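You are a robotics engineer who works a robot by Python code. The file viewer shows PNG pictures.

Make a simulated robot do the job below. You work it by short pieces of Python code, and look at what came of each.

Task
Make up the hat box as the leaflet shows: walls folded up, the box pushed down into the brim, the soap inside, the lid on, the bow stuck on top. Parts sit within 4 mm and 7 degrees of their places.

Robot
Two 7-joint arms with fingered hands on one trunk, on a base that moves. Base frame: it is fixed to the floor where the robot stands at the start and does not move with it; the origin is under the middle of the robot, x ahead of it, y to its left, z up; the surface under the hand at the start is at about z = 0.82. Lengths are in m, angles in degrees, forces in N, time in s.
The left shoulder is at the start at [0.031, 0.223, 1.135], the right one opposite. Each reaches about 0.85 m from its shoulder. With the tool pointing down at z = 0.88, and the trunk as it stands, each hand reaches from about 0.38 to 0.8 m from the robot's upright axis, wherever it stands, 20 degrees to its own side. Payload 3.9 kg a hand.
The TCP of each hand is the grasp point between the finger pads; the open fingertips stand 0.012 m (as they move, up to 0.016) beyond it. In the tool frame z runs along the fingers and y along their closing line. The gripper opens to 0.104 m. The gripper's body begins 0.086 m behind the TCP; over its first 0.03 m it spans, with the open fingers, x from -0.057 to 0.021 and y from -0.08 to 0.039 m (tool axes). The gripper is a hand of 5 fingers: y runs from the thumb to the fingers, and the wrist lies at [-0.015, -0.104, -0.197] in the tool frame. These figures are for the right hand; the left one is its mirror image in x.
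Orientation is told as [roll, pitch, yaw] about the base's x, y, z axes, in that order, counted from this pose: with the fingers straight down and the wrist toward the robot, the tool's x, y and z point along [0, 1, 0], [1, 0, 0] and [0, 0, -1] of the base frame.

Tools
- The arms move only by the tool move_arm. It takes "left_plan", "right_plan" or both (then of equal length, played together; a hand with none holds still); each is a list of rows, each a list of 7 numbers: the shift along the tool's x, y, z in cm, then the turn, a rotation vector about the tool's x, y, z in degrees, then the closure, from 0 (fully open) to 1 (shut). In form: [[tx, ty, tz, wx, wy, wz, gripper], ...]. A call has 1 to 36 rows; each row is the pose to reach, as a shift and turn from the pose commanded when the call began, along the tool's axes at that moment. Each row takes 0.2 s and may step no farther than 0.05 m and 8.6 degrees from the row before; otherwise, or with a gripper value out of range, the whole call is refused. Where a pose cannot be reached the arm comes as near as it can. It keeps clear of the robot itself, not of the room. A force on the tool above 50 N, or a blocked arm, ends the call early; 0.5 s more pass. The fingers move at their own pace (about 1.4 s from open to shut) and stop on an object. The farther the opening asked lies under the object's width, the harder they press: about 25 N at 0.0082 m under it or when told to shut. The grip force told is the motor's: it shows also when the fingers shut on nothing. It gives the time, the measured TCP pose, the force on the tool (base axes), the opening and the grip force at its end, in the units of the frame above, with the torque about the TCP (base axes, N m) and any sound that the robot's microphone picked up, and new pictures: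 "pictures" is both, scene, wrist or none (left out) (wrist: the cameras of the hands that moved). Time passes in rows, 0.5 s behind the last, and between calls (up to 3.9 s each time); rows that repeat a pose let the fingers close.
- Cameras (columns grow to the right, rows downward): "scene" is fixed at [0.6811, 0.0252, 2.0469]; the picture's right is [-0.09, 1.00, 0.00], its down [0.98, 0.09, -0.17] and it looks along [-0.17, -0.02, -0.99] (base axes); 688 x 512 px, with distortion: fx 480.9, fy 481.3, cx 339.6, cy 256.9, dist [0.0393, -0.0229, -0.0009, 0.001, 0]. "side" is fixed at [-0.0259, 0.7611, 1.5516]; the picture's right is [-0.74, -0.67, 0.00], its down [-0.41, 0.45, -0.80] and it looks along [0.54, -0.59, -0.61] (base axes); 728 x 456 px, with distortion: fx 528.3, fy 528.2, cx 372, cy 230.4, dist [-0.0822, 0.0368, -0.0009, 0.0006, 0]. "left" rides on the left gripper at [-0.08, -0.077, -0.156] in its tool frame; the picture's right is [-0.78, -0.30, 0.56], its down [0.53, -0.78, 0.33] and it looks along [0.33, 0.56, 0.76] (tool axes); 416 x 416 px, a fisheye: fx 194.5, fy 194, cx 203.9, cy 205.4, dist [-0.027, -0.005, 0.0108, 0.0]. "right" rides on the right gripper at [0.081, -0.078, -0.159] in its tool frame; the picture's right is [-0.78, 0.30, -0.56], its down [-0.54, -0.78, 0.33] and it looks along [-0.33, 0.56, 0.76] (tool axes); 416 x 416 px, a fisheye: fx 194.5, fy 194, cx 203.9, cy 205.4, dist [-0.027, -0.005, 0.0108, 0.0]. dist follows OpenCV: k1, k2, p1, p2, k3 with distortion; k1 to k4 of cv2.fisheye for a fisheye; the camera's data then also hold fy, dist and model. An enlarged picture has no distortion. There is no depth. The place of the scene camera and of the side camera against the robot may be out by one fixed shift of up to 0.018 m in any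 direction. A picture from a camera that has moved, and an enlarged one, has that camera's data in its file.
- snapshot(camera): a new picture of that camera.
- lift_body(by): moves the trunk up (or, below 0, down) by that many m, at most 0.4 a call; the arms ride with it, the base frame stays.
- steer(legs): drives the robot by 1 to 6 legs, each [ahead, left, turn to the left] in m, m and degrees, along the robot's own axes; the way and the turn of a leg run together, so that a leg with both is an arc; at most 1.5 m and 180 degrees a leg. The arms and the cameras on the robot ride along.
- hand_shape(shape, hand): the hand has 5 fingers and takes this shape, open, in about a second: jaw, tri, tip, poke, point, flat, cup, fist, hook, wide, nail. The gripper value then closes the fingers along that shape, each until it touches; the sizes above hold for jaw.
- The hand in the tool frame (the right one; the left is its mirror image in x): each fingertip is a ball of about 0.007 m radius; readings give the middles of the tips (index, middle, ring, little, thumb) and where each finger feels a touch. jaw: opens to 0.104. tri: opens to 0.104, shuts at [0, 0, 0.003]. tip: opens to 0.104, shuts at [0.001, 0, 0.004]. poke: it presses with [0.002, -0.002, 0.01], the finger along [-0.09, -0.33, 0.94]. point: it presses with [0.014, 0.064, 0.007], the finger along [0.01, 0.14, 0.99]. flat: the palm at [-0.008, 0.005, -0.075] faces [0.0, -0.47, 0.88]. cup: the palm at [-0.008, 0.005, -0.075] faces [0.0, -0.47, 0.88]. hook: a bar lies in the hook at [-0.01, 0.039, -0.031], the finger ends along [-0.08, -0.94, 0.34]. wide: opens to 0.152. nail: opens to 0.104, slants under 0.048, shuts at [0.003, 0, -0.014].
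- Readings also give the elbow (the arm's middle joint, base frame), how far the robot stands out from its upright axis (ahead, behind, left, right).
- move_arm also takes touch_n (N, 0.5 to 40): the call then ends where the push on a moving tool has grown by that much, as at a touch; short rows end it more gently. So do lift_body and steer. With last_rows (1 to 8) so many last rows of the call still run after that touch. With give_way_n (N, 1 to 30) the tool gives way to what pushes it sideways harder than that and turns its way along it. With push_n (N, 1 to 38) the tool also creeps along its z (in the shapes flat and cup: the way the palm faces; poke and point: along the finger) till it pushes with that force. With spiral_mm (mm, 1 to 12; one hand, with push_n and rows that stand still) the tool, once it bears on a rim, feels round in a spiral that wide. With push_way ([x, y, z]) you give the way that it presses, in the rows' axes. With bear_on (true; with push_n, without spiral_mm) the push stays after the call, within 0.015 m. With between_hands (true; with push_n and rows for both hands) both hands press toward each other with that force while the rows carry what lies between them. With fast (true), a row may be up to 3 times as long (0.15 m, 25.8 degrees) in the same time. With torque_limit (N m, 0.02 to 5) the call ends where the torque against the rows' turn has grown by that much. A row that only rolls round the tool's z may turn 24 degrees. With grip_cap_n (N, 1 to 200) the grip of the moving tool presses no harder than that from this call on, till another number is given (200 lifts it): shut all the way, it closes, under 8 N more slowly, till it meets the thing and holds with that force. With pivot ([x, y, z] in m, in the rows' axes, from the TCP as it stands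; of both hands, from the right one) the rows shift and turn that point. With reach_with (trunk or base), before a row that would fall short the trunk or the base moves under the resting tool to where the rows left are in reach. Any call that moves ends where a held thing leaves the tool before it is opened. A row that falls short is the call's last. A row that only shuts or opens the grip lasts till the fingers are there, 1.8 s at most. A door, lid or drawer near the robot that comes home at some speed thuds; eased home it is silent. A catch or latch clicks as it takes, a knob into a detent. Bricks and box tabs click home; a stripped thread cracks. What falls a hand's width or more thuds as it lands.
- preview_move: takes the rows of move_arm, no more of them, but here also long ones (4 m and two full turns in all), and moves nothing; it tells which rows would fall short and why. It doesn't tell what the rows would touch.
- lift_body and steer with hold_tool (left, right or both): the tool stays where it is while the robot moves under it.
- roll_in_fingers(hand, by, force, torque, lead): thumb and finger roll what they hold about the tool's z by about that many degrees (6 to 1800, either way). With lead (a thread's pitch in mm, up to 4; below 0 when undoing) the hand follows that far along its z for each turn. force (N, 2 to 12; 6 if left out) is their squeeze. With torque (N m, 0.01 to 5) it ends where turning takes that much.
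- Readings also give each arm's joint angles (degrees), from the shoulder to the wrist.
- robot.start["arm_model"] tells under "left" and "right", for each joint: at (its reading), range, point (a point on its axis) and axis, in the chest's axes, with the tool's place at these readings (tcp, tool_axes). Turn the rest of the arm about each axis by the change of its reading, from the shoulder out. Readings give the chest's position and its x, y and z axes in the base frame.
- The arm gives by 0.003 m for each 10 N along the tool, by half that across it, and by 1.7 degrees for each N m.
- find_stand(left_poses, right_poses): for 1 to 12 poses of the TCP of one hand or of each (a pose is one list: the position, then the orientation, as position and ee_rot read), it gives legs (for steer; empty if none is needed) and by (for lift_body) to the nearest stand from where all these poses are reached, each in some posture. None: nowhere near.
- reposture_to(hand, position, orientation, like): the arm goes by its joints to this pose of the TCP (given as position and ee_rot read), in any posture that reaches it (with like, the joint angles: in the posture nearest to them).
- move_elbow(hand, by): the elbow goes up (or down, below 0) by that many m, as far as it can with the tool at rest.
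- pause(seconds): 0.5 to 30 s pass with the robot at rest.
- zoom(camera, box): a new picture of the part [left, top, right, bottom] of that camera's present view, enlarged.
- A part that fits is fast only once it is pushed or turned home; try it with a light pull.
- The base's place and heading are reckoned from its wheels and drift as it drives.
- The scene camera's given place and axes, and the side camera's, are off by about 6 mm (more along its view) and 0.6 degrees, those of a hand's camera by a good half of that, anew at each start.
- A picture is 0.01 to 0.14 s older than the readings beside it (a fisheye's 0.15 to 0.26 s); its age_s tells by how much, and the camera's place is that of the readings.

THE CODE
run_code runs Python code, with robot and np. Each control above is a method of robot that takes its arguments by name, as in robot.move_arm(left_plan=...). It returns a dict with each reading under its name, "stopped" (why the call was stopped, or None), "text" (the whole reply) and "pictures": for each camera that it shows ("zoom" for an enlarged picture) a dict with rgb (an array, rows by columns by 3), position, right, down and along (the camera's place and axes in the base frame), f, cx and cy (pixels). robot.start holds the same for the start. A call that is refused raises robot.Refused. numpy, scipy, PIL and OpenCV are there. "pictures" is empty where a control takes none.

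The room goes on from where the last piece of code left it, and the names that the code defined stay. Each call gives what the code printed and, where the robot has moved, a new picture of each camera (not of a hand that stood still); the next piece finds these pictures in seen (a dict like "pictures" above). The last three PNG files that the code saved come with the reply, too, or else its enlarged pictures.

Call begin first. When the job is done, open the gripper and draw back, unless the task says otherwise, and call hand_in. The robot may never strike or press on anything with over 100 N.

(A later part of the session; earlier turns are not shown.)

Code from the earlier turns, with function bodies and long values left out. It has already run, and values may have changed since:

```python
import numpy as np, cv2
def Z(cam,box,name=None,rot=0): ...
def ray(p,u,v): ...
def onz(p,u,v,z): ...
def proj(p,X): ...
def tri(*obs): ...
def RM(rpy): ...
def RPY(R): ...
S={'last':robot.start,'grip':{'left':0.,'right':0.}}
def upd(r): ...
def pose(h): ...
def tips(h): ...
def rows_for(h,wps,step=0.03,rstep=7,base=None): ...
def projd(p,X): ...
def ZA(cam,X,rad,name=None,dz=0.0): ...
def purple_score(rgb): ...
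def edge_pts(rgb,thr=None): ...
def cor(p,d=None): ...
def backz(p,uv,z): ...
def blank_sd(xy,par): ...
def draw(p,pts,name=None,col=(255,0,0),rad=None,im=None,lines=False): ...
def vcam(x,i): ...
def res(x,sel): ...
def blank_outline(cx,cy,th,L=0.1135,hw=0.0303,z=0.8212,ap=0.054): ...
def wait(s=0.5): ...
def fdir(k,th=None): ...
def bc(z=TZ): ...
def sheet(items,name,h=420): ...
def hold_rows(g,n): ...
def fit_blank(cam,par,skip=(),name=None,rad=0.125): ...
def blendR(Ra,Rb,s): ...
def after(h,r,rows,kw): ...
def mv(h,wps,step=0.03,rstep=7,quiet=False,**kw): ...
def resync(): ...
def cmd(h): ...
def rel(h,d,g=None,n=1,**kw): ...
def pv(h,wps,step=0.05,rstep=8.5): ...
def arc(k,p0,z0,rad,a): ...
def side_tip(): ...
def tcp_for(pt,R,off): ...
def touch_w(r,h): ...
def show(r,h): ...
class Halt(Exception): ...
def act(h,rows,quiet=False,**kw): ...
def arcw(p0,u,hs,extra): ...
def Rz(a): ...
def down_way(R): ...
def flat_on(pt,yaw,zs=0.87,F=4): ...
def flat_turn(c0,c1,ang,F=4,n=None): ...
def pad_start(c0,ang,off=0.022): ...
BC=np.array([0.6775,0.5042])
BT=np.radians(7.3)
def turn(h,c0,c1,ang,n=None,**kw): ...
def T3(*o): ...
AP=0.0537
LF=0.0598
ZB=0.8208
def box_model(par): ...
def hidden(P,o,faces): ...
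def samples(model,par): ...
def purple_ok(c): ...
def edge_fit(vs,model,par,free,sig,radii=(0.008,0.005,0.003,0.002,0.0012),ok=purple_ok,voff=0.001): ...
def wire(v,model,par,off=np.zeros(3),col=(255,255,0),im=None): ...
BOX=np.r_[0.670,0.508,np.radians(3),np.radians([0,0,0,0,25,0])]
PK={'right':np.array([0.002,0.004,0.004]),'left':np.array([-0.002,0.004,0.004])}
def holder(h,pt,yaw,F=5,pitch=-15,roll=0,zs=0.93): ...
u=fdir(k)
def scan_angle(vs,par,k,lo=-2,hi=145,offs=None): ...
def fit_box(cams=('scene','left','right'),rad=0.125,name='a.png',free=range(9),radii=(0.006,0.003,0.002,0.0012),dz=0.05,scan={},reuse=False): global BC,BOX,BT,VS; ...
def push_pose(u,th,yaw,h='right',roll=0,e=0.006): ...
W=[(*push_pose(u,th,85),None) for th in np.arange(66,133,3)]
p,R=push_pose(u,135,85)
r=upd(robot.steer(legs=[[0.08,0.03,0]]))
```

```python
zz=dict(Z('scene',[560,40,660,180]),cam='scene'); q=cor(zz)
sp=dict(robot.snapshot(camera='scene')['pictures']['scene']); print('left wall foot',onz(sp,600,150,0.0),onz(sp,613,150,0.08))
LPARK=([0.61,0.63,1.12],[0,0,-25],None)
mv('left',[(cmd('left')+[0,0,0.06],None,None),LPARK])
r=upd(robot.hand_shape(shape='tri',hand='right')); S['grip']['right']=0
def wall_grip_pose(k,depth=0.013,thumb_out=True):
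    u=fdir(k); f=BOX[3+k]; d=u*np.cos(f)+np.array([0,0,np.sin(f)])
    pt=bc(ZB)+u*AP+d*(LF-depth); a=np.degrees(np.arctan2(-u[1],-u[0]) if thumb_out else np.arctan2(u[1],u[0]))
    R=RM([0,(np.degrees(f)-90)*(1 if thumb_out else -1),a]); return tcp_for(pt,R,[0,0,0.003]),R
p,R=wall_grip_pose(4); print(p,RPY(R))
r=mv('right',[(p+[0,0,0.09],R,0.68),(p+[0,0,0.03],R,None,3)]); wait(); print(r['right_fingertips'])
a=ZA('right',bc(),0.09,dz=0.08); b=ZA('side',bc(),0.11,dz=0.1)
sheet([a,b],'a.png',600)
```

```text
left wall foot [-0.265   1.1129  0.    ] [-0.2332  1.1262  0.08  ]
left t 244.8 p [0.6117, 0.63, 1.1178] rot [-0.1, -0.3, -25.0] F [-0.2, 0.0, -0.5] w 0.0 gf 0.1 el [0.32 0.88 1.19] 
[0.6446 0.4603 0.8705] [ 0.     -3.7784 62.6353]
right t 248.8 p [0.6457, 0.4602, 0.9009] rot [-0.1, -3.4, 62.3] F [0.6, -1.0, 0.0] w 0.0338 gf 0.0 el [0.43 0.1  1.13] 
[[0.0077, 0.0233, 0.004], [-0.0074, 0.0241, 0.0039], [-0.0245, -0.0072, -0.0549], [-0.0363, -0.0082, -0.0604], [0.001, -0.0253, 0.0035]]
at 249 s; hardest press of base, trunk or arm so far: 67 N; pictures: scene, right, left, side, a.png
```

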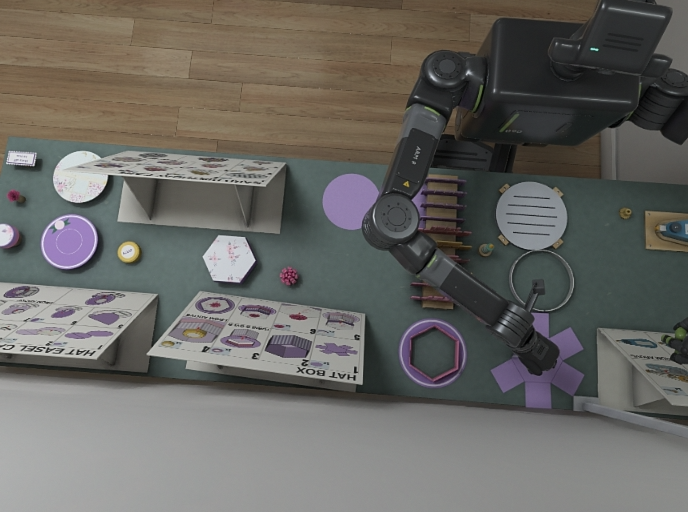

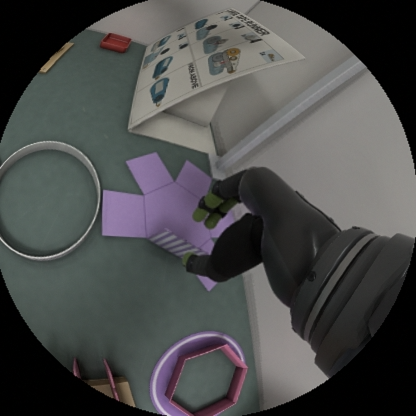

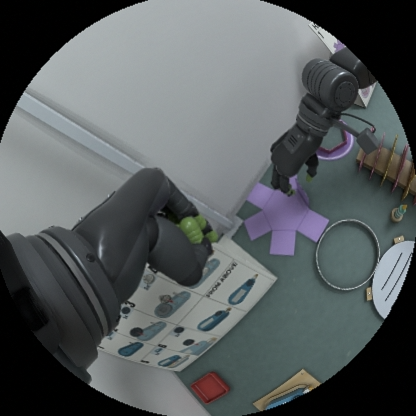

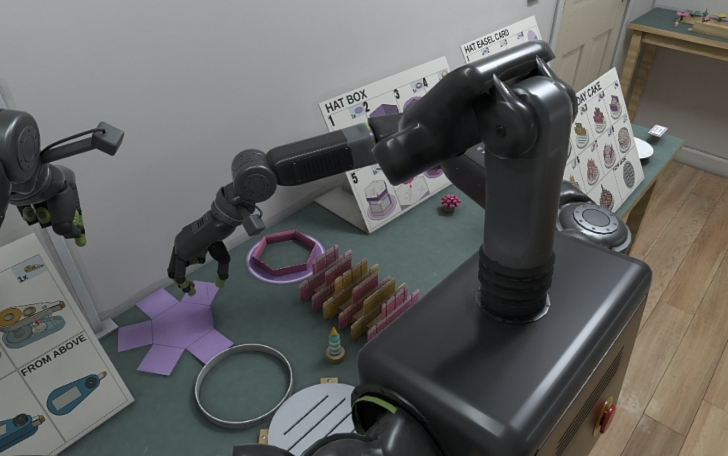

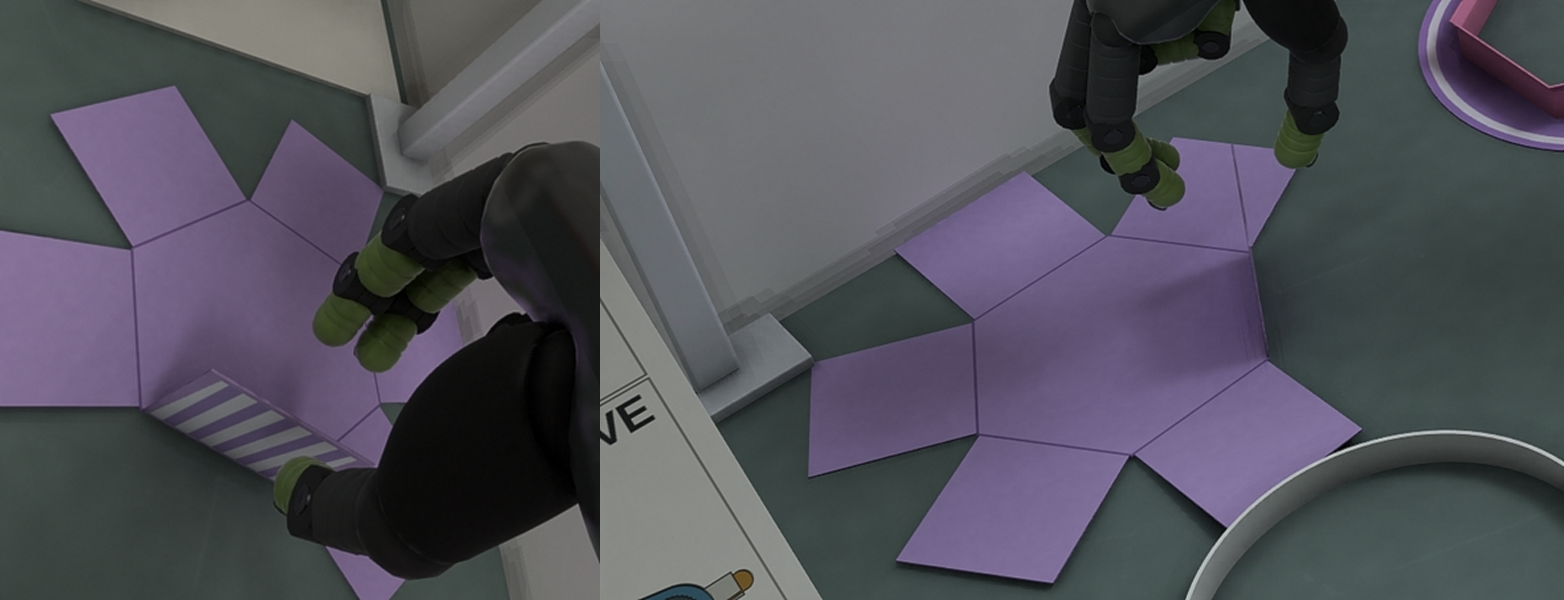

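```python
r=mv('right',[(p,R,None,5)],touch_n=3)
r=mv('right',[(None,None,0.9,1)],grip_cap_n=8); r=mv('right',[(None,None,1.0,1)]); r=wait(); show(r,'right'); print(r['right_fingertips'])
a=ZA('right',bc(),0.09,dz=0.08); b=ZA('side',bc(),0.11,dz=0.1)
sheet([a,b],'a.png',600)
```

```text
right t 250.9 p [0.6474, 0.4597, 0.8721] rot [-0.1, -3.4, 62.3] F [0.4, -0.4, 0.2] w 0.0338 gf 0.0 el [0.44 0.1  1.12] 
right t 252.4 p [0.6474, 0.4597, 0.8725] rot [-0.1, -3.4, 62.3] F [0.02, 0.09, 0.24] w 0.0114 gf 0.1 el [0.44 0.1  1.12] 
right t 253.7 p [0.6474, 0.4599, 0.8724] rot [0.0, -3.6, 62.3] F [0.03, -0.06, 0.28] w 0.0002 gf 8.3 el [0.44 0.1  1.12] 
    touch [[0.0078, 0.0001, 0.0031], [-0.0091, -0.0005, 0.0042], None, None, [-0.0006, -0.0009, 0.0019]]
right t 254.2 p [0.6474, 0.4598, 0.8724] rot [-0.2, -3.5, 62.5] F [0.29, 0.08, 0.16] w 0.0 gf 7.8 el [0.44 0.1  1.12] 
    touch [[0.0087, -0.0003, 0.0036], [-0.0086, -0.0004, 0.0031], None, None, [-0.0002, -0.0011, 0.0021]]
[[0.0088, 0.0065, 0.0027], [-0.0095, 0.005, 0.0041], [-0.0233, -0.0067, -0.0641], [-0.035, -0.0075, -0.0694], [0.0001, -0.0066, 0.0014]]
at 254 s; hardest press of base, trunk or arm so far: 67 N; pictures: scene, right, side, a.png
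```

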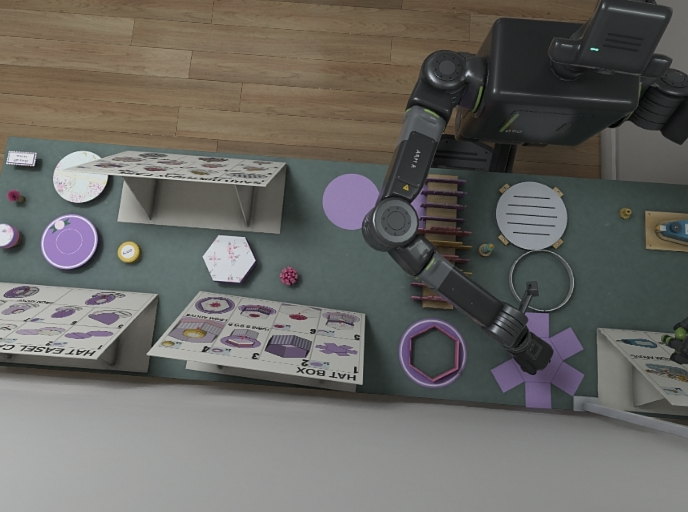

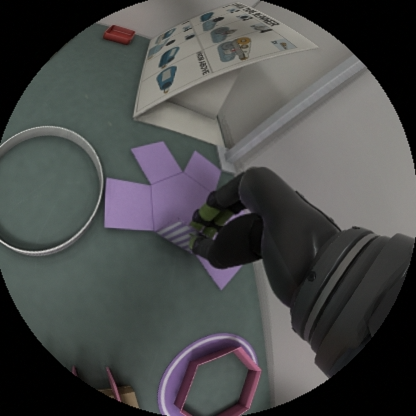

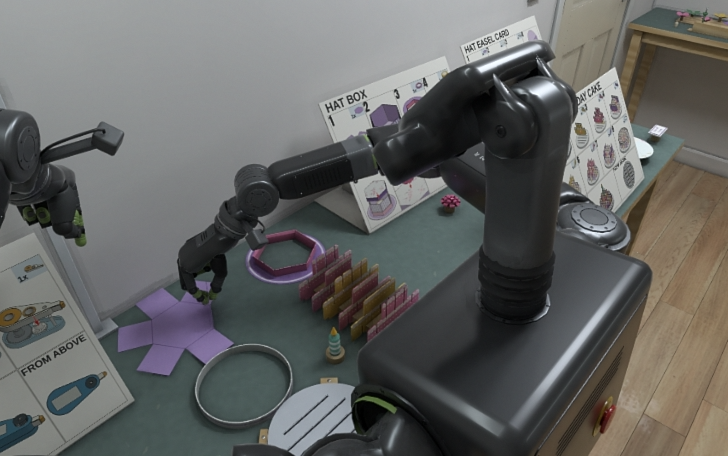

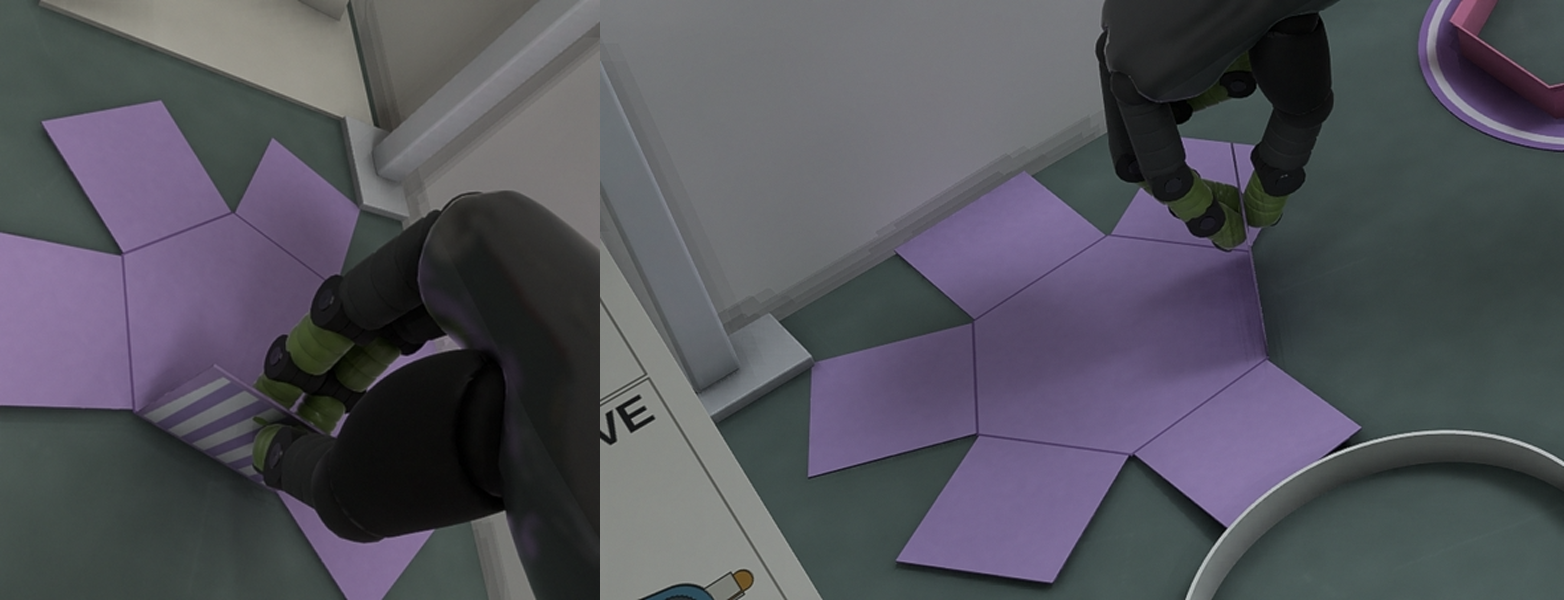

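```python
CT=np.array([0.673,0.497]); STA=-110.
def wrap(a): return (a+180)%360-180
ang=wrap(STA-np.degrees(BT+5*np.pi/3)); print(ang)
d=np.r_[CT-BC,0.0005]
r=rel('right',d,n=4)
r=turn('right',CT,CT,ang); wait()
BOX[:2]=CT; BOX[2]+=np.radians(ang)
fit_box(cams=('side','right'),free=[0,1,2],name='a.png')
r=mv('right',[(None,None,0.7,1)]); r=rel('right',[0,0,0.05],n=4); wait()
fit_box(cams=('scene','side','right'),name='b.png')
```

```text
-52.6353478104333
right t 255.3 p [0.6482, 0.4466, 0.8711] rot [0.1, -3.8, 62.5] F [0.0, 1.0, -0.4] w 0.0 gf 8.2 el [0.43 0.09 1.11] 
    touch [[0.0082, 0.0007, 0.0037], [-0.0098, 0.0006, 0.005], None, None, [-0.0007, -0.0015, 0.0013]]
right t 259.6 p [0.6171, 0.4845, 0.8714] rot [0.3, -4.1, 10.5] F [-0.5, 1.0, 0.1] w 0.0016 gf 8.1 el [0.45 0.16 1.15] 
    touch [None, [-0.0125, 0.0062, 0.0056], None, None, [-0.0003, -0.0044, 0.0022]]
box [0.6703 0.4981] th -49.6 angles [ 0.6 -0.2  1.5  3.9 86.2  0.3] [] [14, 10] [[-0.1, 0.1, -0.1], [0.1, -0.1, 0.1]]
right t 261.8 p [0.6173, 0.4845, 0.8713] rot [0.3, -4.0, 10.0] F [-0.12, 0.24, 0.13] w 0.0309 gf 0.0 el [0.45 0.17 1.15] 
right t 263.2 p [0.6176, 0.4859, 0.9217] rot [0.1, -3.8, 10.0] F [-0.2, 0.1, 0.3] w 0.0309 gf 0.2 el [0.44 0.16 1.18] 
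box [0.6673 0.4992] th -50.3 angles [-2.2 -5.7  3.5  4.9 90.5  2.6] [] [7, 17, 17] [[0.0, 0.0, 0.0], [0.0, -0.1, 0.1], [-0.1, 0.0, -0.1]]
at 264 s; hardest press of base, trunk or arm so far: 67 N; pictures: scene, right, side, a.png
```

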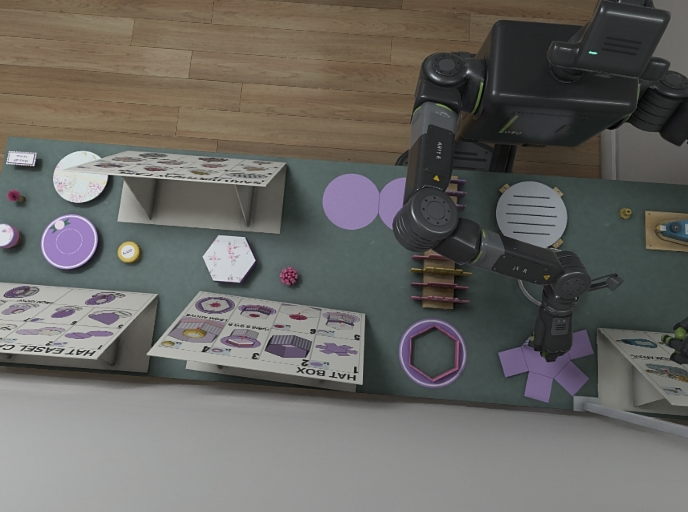

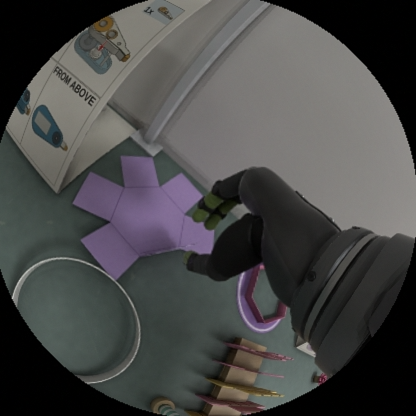

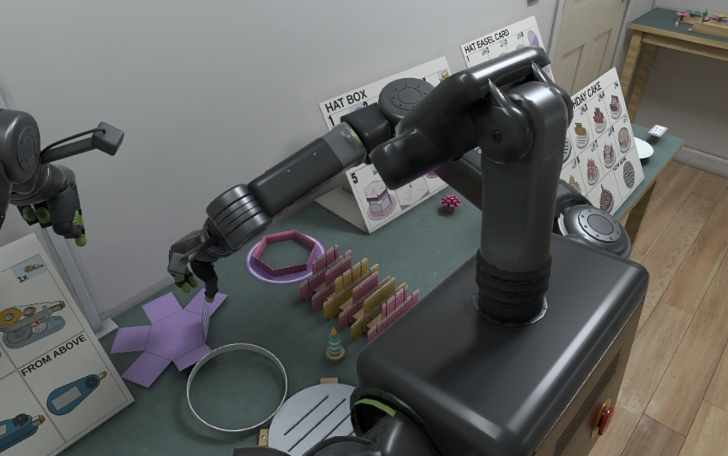

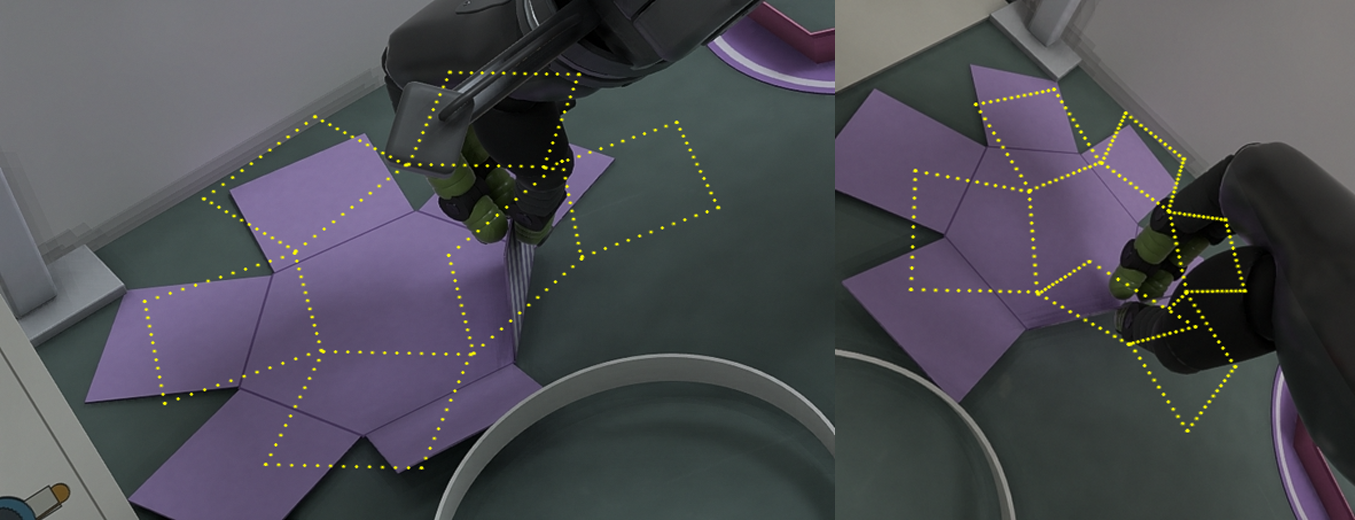

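```python
r=mv('right',[(cmd('right')+[0,0,0.05],None,None),([0.63,0.36,1.0],[0,0,45],None)]); wait()
CP=np.array([0.749,0.596,0.82])
a=ZA('scene',CP,0.025); b=ZA('side',CP,0.03,dz=0.01); c=ZA('left',CP,0.03,dz=0.01); d=ZA('right',CP,0.03,dz=0.01)
sheet([a,b],'a.png',560); sheet([c,d],'b.png',600)
e=ZA('scene',[0.6,0.53,0.82],0.21,'c.png')
```

```text
right t 265.8 p [0.6288, 0.358, 1.0005] rot [0.0, -0.2, 45.1] F [-0.3, -0.1, -0.1] w 0.0309 gf 0.1 el [0.39 0.02 1.18]
at 266 s; hardest press of base, trunk or arm so far: 67 N; pictures: scene, right, side, a.png, b.png, c.png
```

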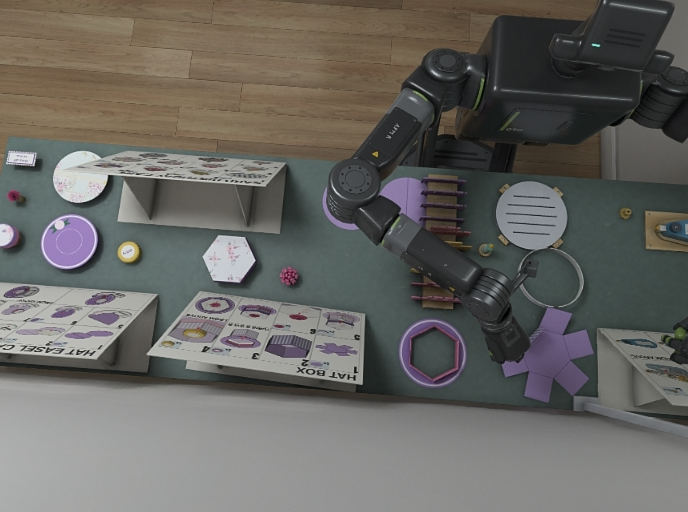

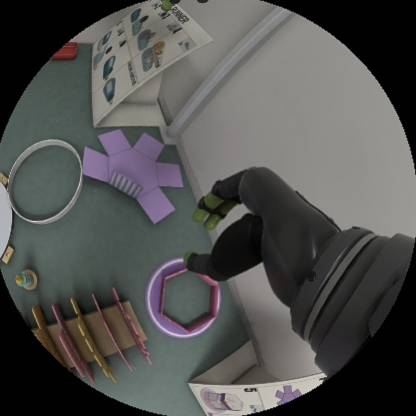

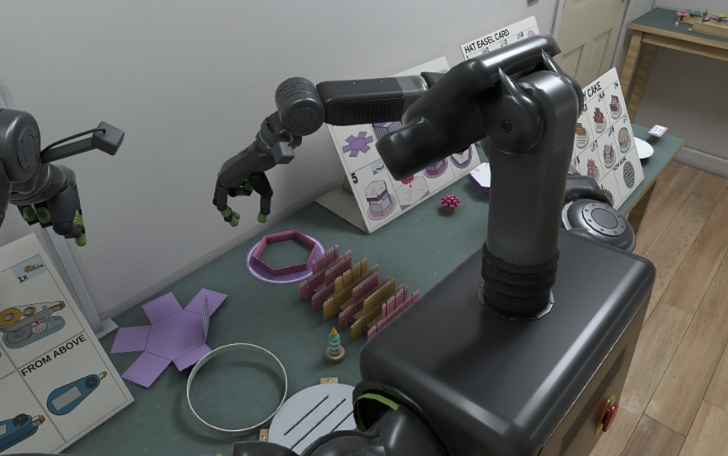

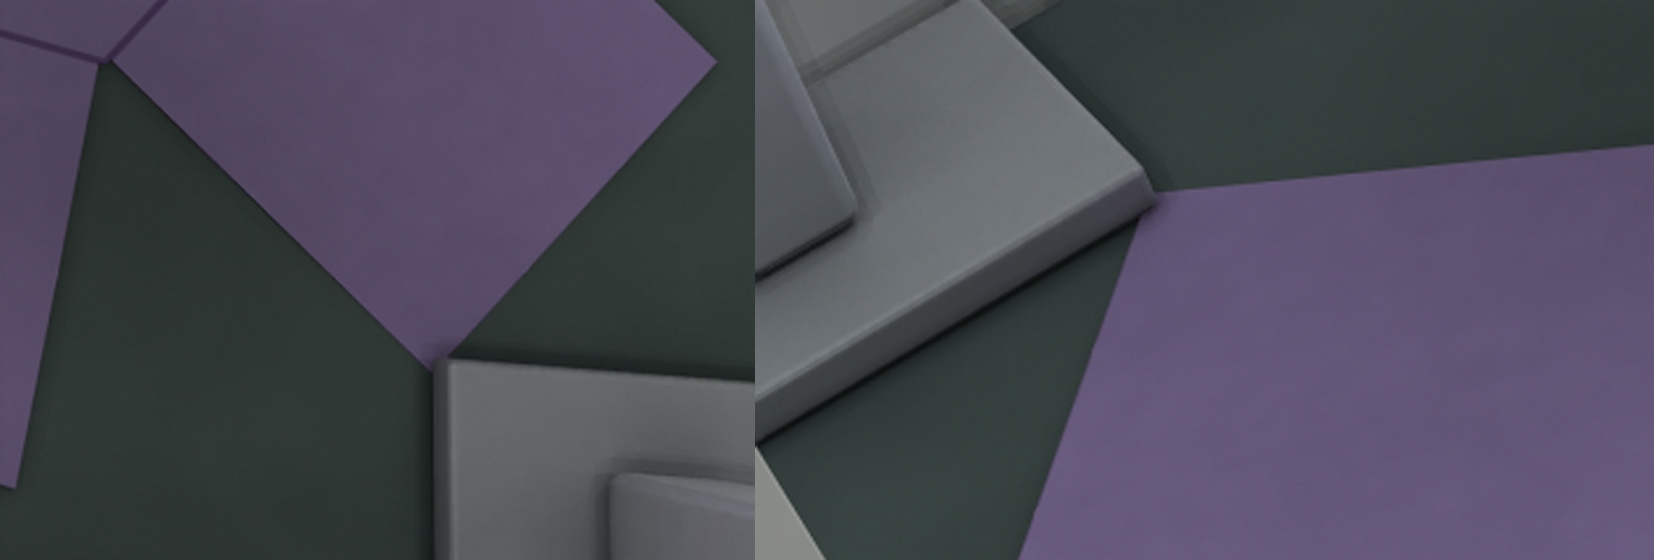

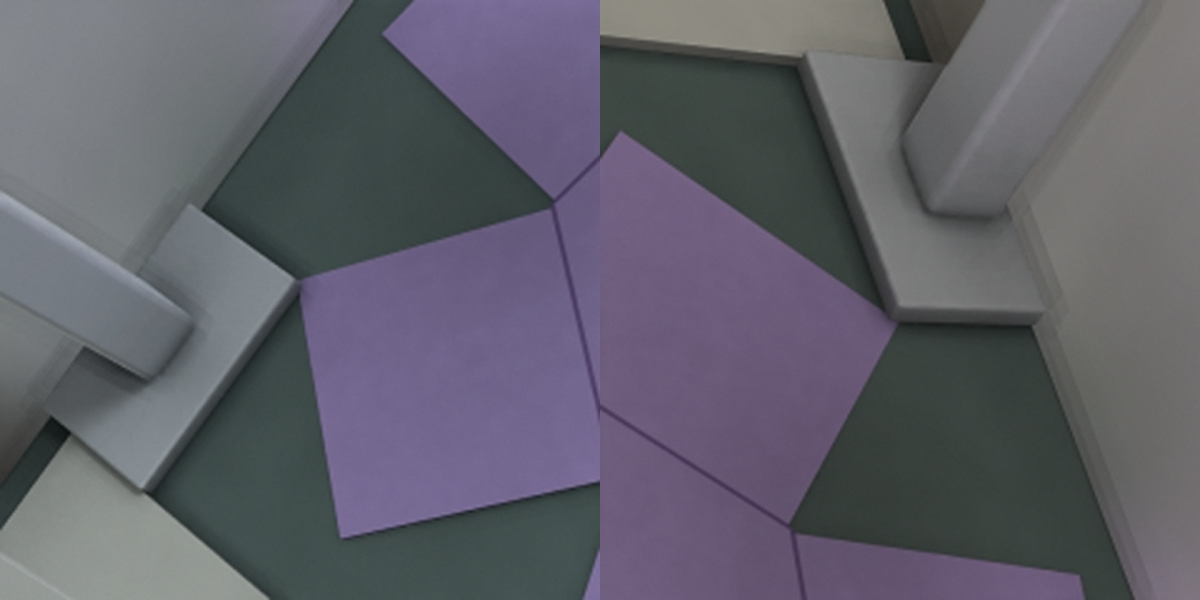

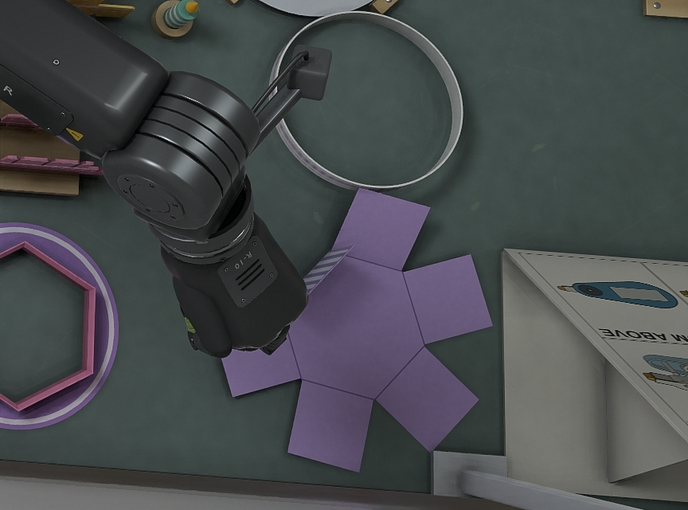

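```python
PIN=np.array([0.7495,0.5965]); th=np.radians(-14)
BOX=np.r_[PIN-0.1175*np.array([np.cos(th+np.radians(45)+0.02),np.sin(th+np.radians(45)+0.02)]),th,np.radians([0,0,0,4,86,0])]
fit_box(cams=('scene','left','right','side'),radii=(0.015,0.008,0.004,0.002,0.0012),scan={4:(60,110),3:(-2,30)},name='a.png')
RC=np.array([0.465,0.54,0.82])
a=ZA('side',RC,0.105,dz=0.03); b=ZA('right',RC,0.105,dz=0.03); c=ZA('left',RC,0.105,dz=0.03)
sheet([a],'b.png',600); sheet([b,c],'c.png',640)
import os; print(sorted(os.listdir('.'))[:40], len(os.listdir('.')))
```

```text
box [0.6543 0.53  ] th -10.4 angles [ 1.1 -0.7  0.1 27.6 86.8  6.1] [] [133, 189, 163, 150] [[-0.9, 0.6, 0.2], [0.7, -1.6, 0.2], [0.2, 1.1, 1.0], [-0.0, -0.1, 0.2]]
['.link', '.mark', '.new', '.shown', 'a.png', 'b.png', 'c.png', 'now.json', 'pics', 'printed.txt'] 10
at 266 s; hardest press of base, trunk or arm so far: 67 N; pictures: b.png, c.png
```

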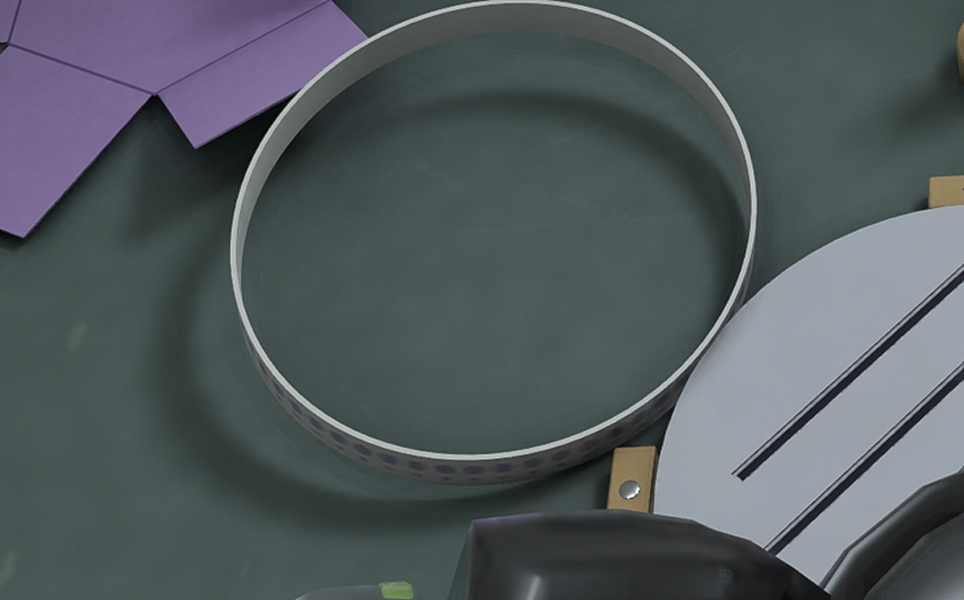

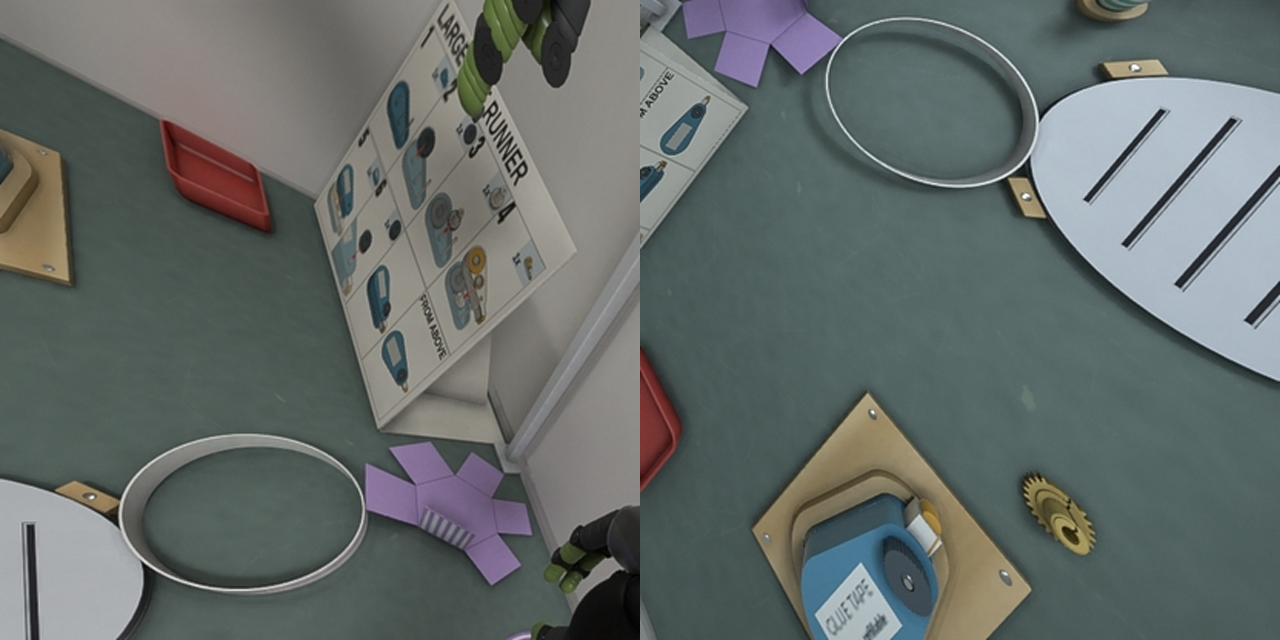

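```python
r=upd(robot.hand_shape(shape='jaw',hand='right')); S['grip']['right']=0
BOX=np.r_[BOX,ZB]
fit_box(free=range(10),reuse=True,name=None)
ims=[wire(v,box_model,BOX) for v in VS]; sheet(ims[:2],'a.png',520); sheet(ims[2:],'b.png',520)
p,R=wall_grip_pose(4,depth=0.042); print(p,RPY(R))
```

```text
box [0.6541 0.5301] th -10.6 angles [-0.6 -2.4 -0.1 27.8 85.6  4.7] [0.8232] [154, 209, 192, 154] [[-0.8, 0.2, 0.1], [0.6, -1.6, -0.2], [0.4, 1.2, 0.2], [-0.3, 0.2, -0.2]]
[0.6181 0.4881 0.8415] [ 0.     -4.4412 49.4282]
at 267 s; hardest press of base, trunk or arm so far: 67 N; pictures: scene, right, side, a.png, b.png
```

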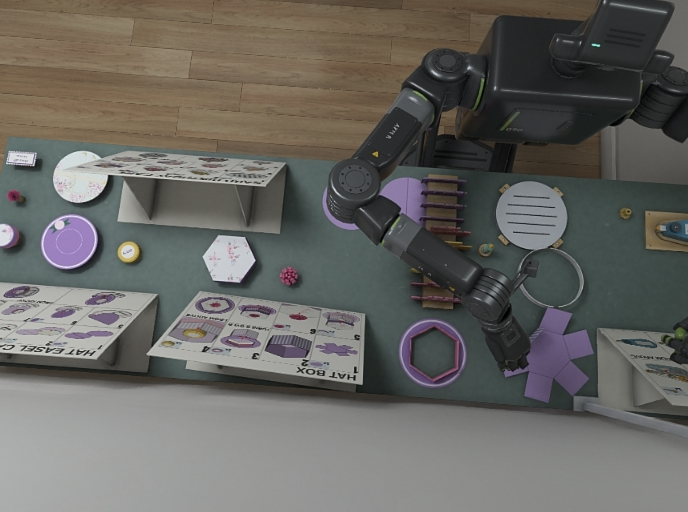

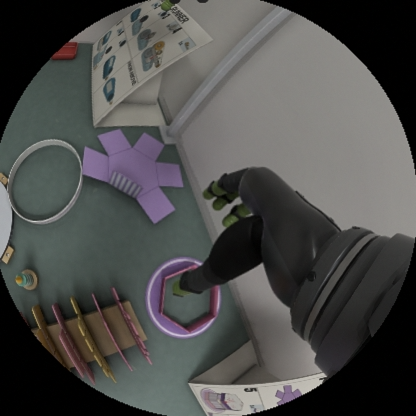

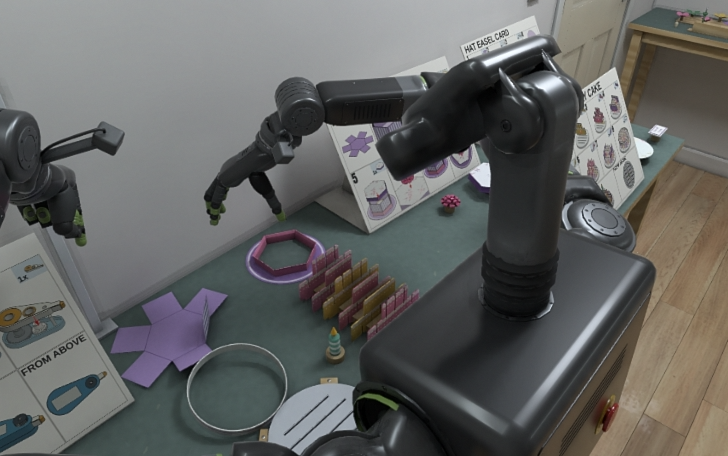

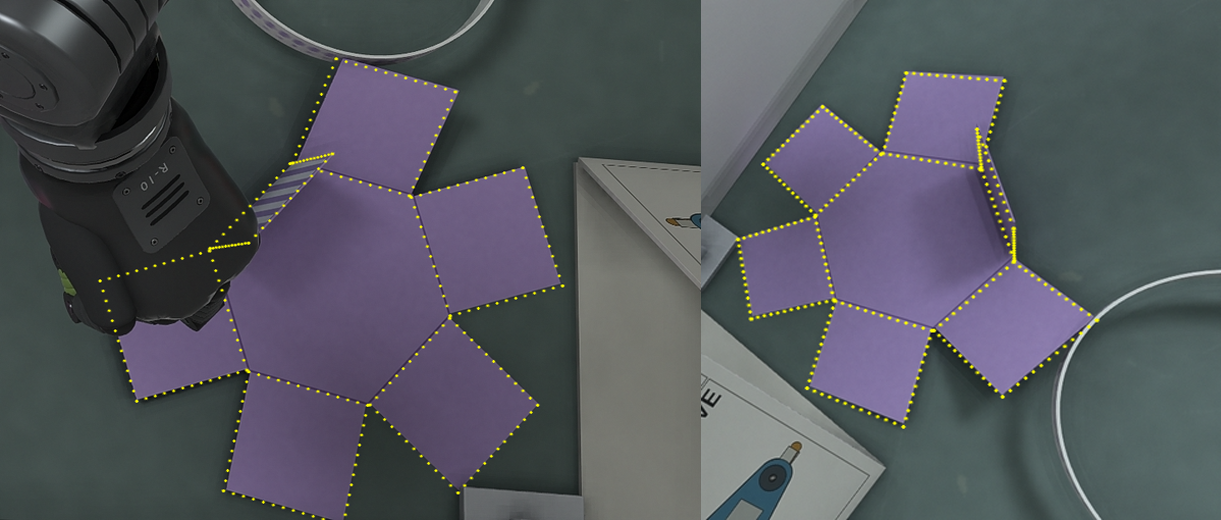

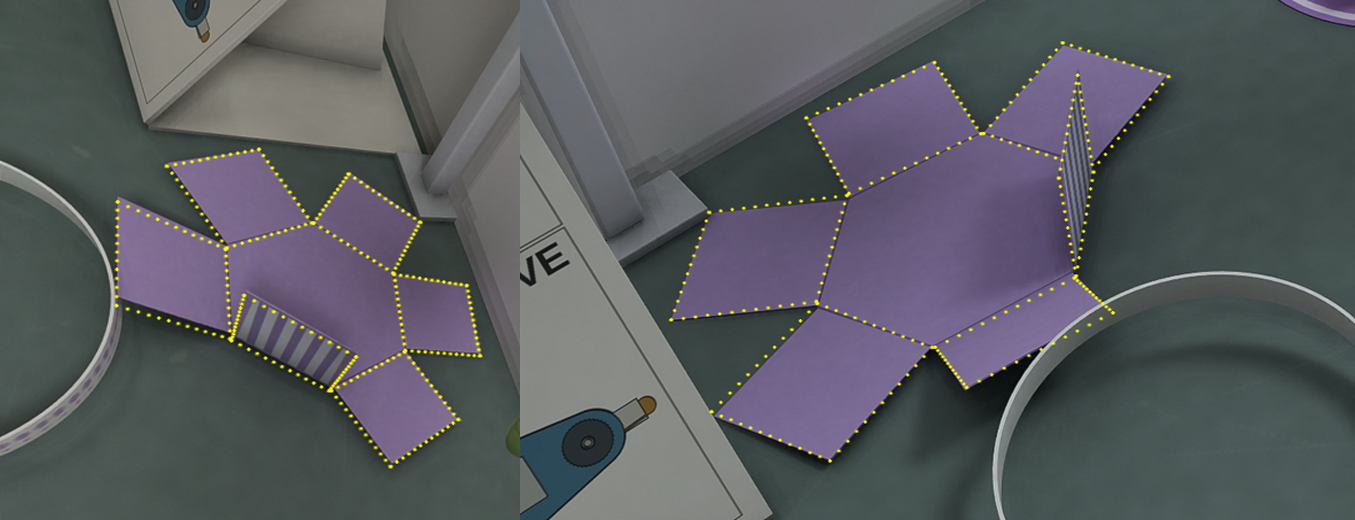

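```python
BOX=BOX[:9].copy()
p=p+R@np.array([0.007,0,0])+[0,0,0.004]
r=mv('right',[(p+[0,0,0.12],R,0.62),(p+[0,0,0.055],R,None,3)])
r=mv('right',[(p,R,None,10)],touch_n=3)
r=mv('right',[(None,None,0.9,1)],grip_cap_n=15); r=mv('right',[(None,None,1.0,1)]); r=wait(); show(r,'right')
a=ZA('right',bc(),0.1,dz=0.06); b=ZA('side',bc()-[0.05,0,0],0.14,dz=0.08)
sheet([a,b],'a.png',600)
```

```text
right t 269.4 p [0.6126, 0.4932, 0.8995] rot [0.0, -4.5, 49.3] F [-0.8, -0.6, -0.9] w 0.04 gf 0.0 el [0.44 0.11 1.13] 
right t 271.9 p [0.6119, 0.493, 0.8455] rot [0.1, -4.2, 49.3] F [0.1, -0.4, 0.3] w 0.0398 gf 0.1 el [0.43 0.12 1.1 ] 
right t 273.2 p [0.6121, 0.4926, 0.8455] rot [0.0, -4.2, 49.3] F [-0.08, -0.17, 0.05] w 0.0112 gf 0.1 el [0.44 0.12 1.1 ] 
right t 274.2 p [0.6121, 0.4926, 0.8455] rot [0.0, -4.2, 49.3] F [0.31, 0.05, -0.1] w 0.0001 gf 15.0 el [0.44 0.12 1.1 ] 
    touch [[0.0057, -0.0004, 0.0036], [-0.011, -0.0024, 0.0043], [-0.0274, -0.0017, 0.0011], None, [-0.0002, -0.0027, 0.0032]]
right t 275.1 p [0.612, 0.4929, 0.8455] rot [0.0, -4.4, 49.5] F [0.08, 0.5, 0.17] w 0.0001 gf 15.7 el [0.44 0.12 1.1 ] 
    touch [[0.0046, -0.0012, 0.004], [-0.01, -0.0009, 0.0026], [-0.0286, -0.0022, 0.001], None, [0.0001, -0.0017, 0.0019]]
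at 275 s; hardest press of base, trunk or arm so far: 67 N; pictures: scene, right, side, a.png
```

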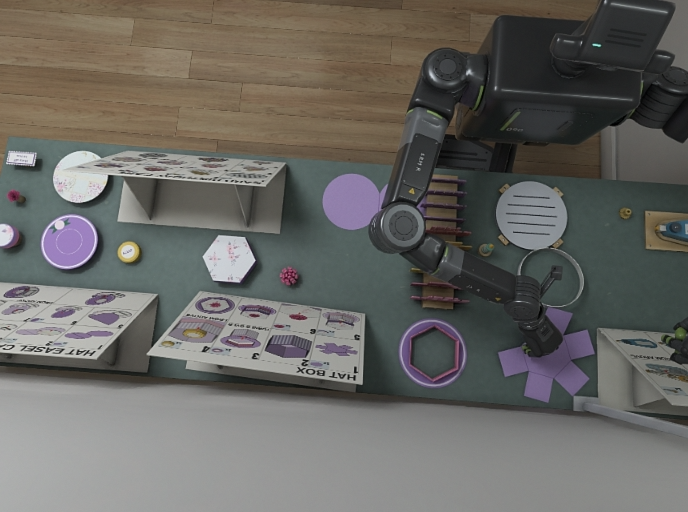

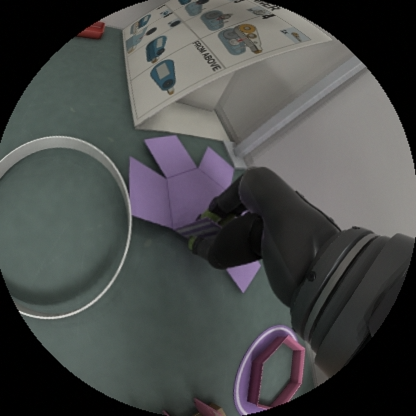

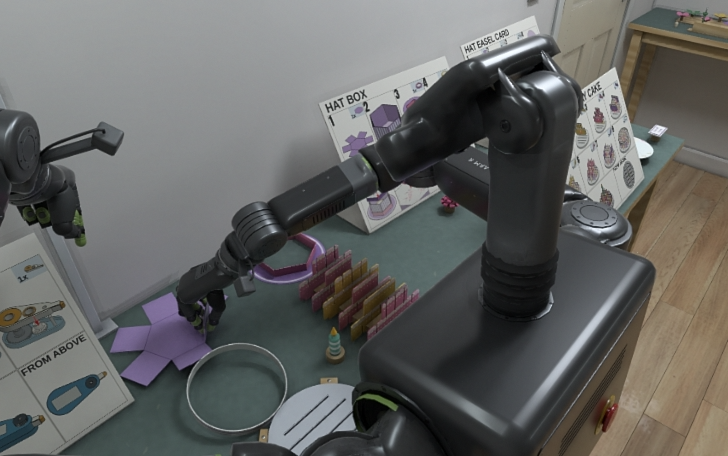

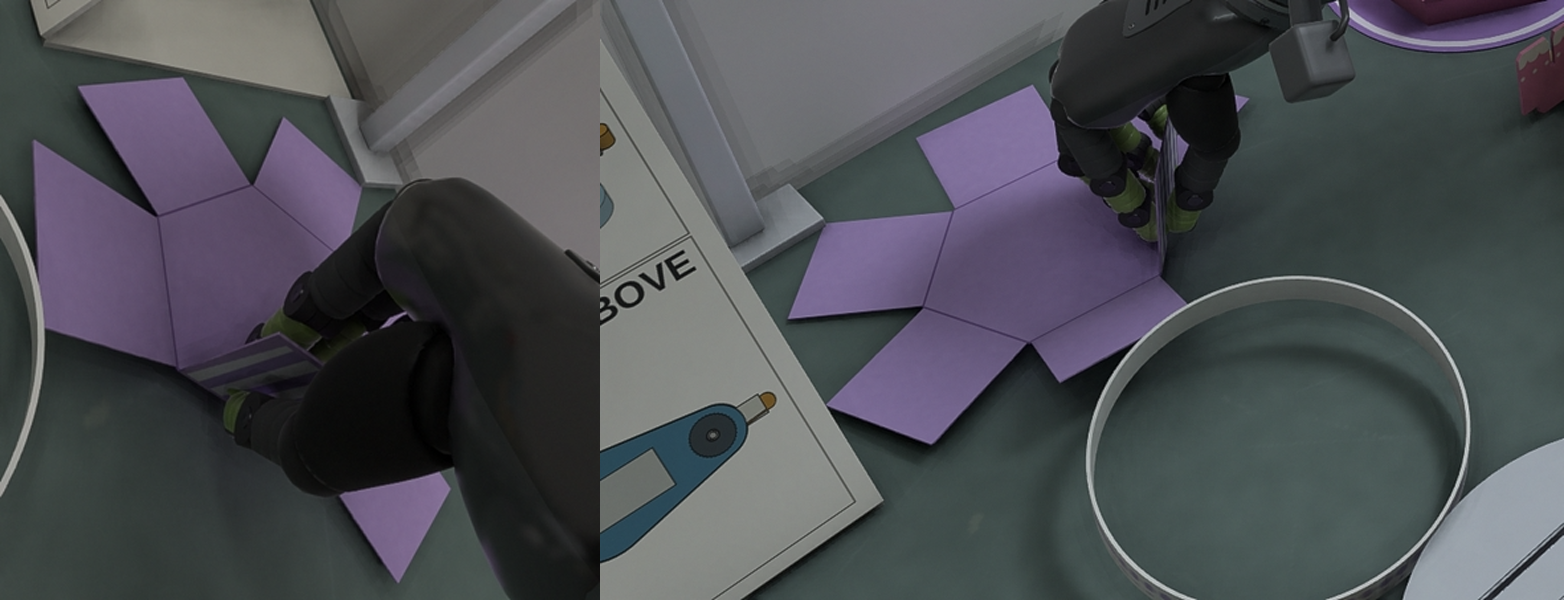

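```python
r=turn('right',PIN,PIN,13,n=30,touch_n=5); r=wait(); show(r,'right')
BOX[:2]=PIN+(Rz(13)[:2,:2]@(BOX[:2]-PIN)); BOX[2]+=np.radians(13); BOX[3:9]=np.radians([0,0,0,8,86,0])
fit_box(cams=('side','right'),scan={3:(-2,35)},name='a.png')
sheet([ZA('side',[0.5,0.52,0.82],0.14,dz=0.03)],'b.png',500)
```

```text
right t 281.3 p [0.6389, 0.4658, 0.8454] rot [0.1, -4.0, 62.5] F [-0.4, 0.9, -0.6] w 0.0001 gf 14.9 el [0.43 0.1  1.09] 
    touch [[0.0057, -0.0024, 0.0042], [-0.0105, -0.0023, 0.0044], [-0.0276, -0.002, 0.0009], None, [0.0013, -0.0025, 0.0022]]
right t 281.8 p [0.6389, 0.4658, 0.8453] rot [0.1, -4.1, 62.3] F [-0.08, 0.93, -0.16] w 0.0001 gf 14.6 el [0.43 0.1  1.09] 
    touch [[0.0058, -0.0024, 0.0042], [-0.0101, -0.0018, 0.0044], [-0.027, -0.0007, 0.0009], None, [0.0005, -0.0031, 0.0016]]
box [0.6742 0.5102] th 2.6 angles [-1.2 -0.5  2.1 18.  80.8  0.9] [] [126, 62] [[-0.0, -0.9, 0.2], [0.0, 0.9, 0.6]]
at 282 s; hardest press of base, trunk or arm so far: 67 N; pictures: scene, right, side, a.png, b.png
```

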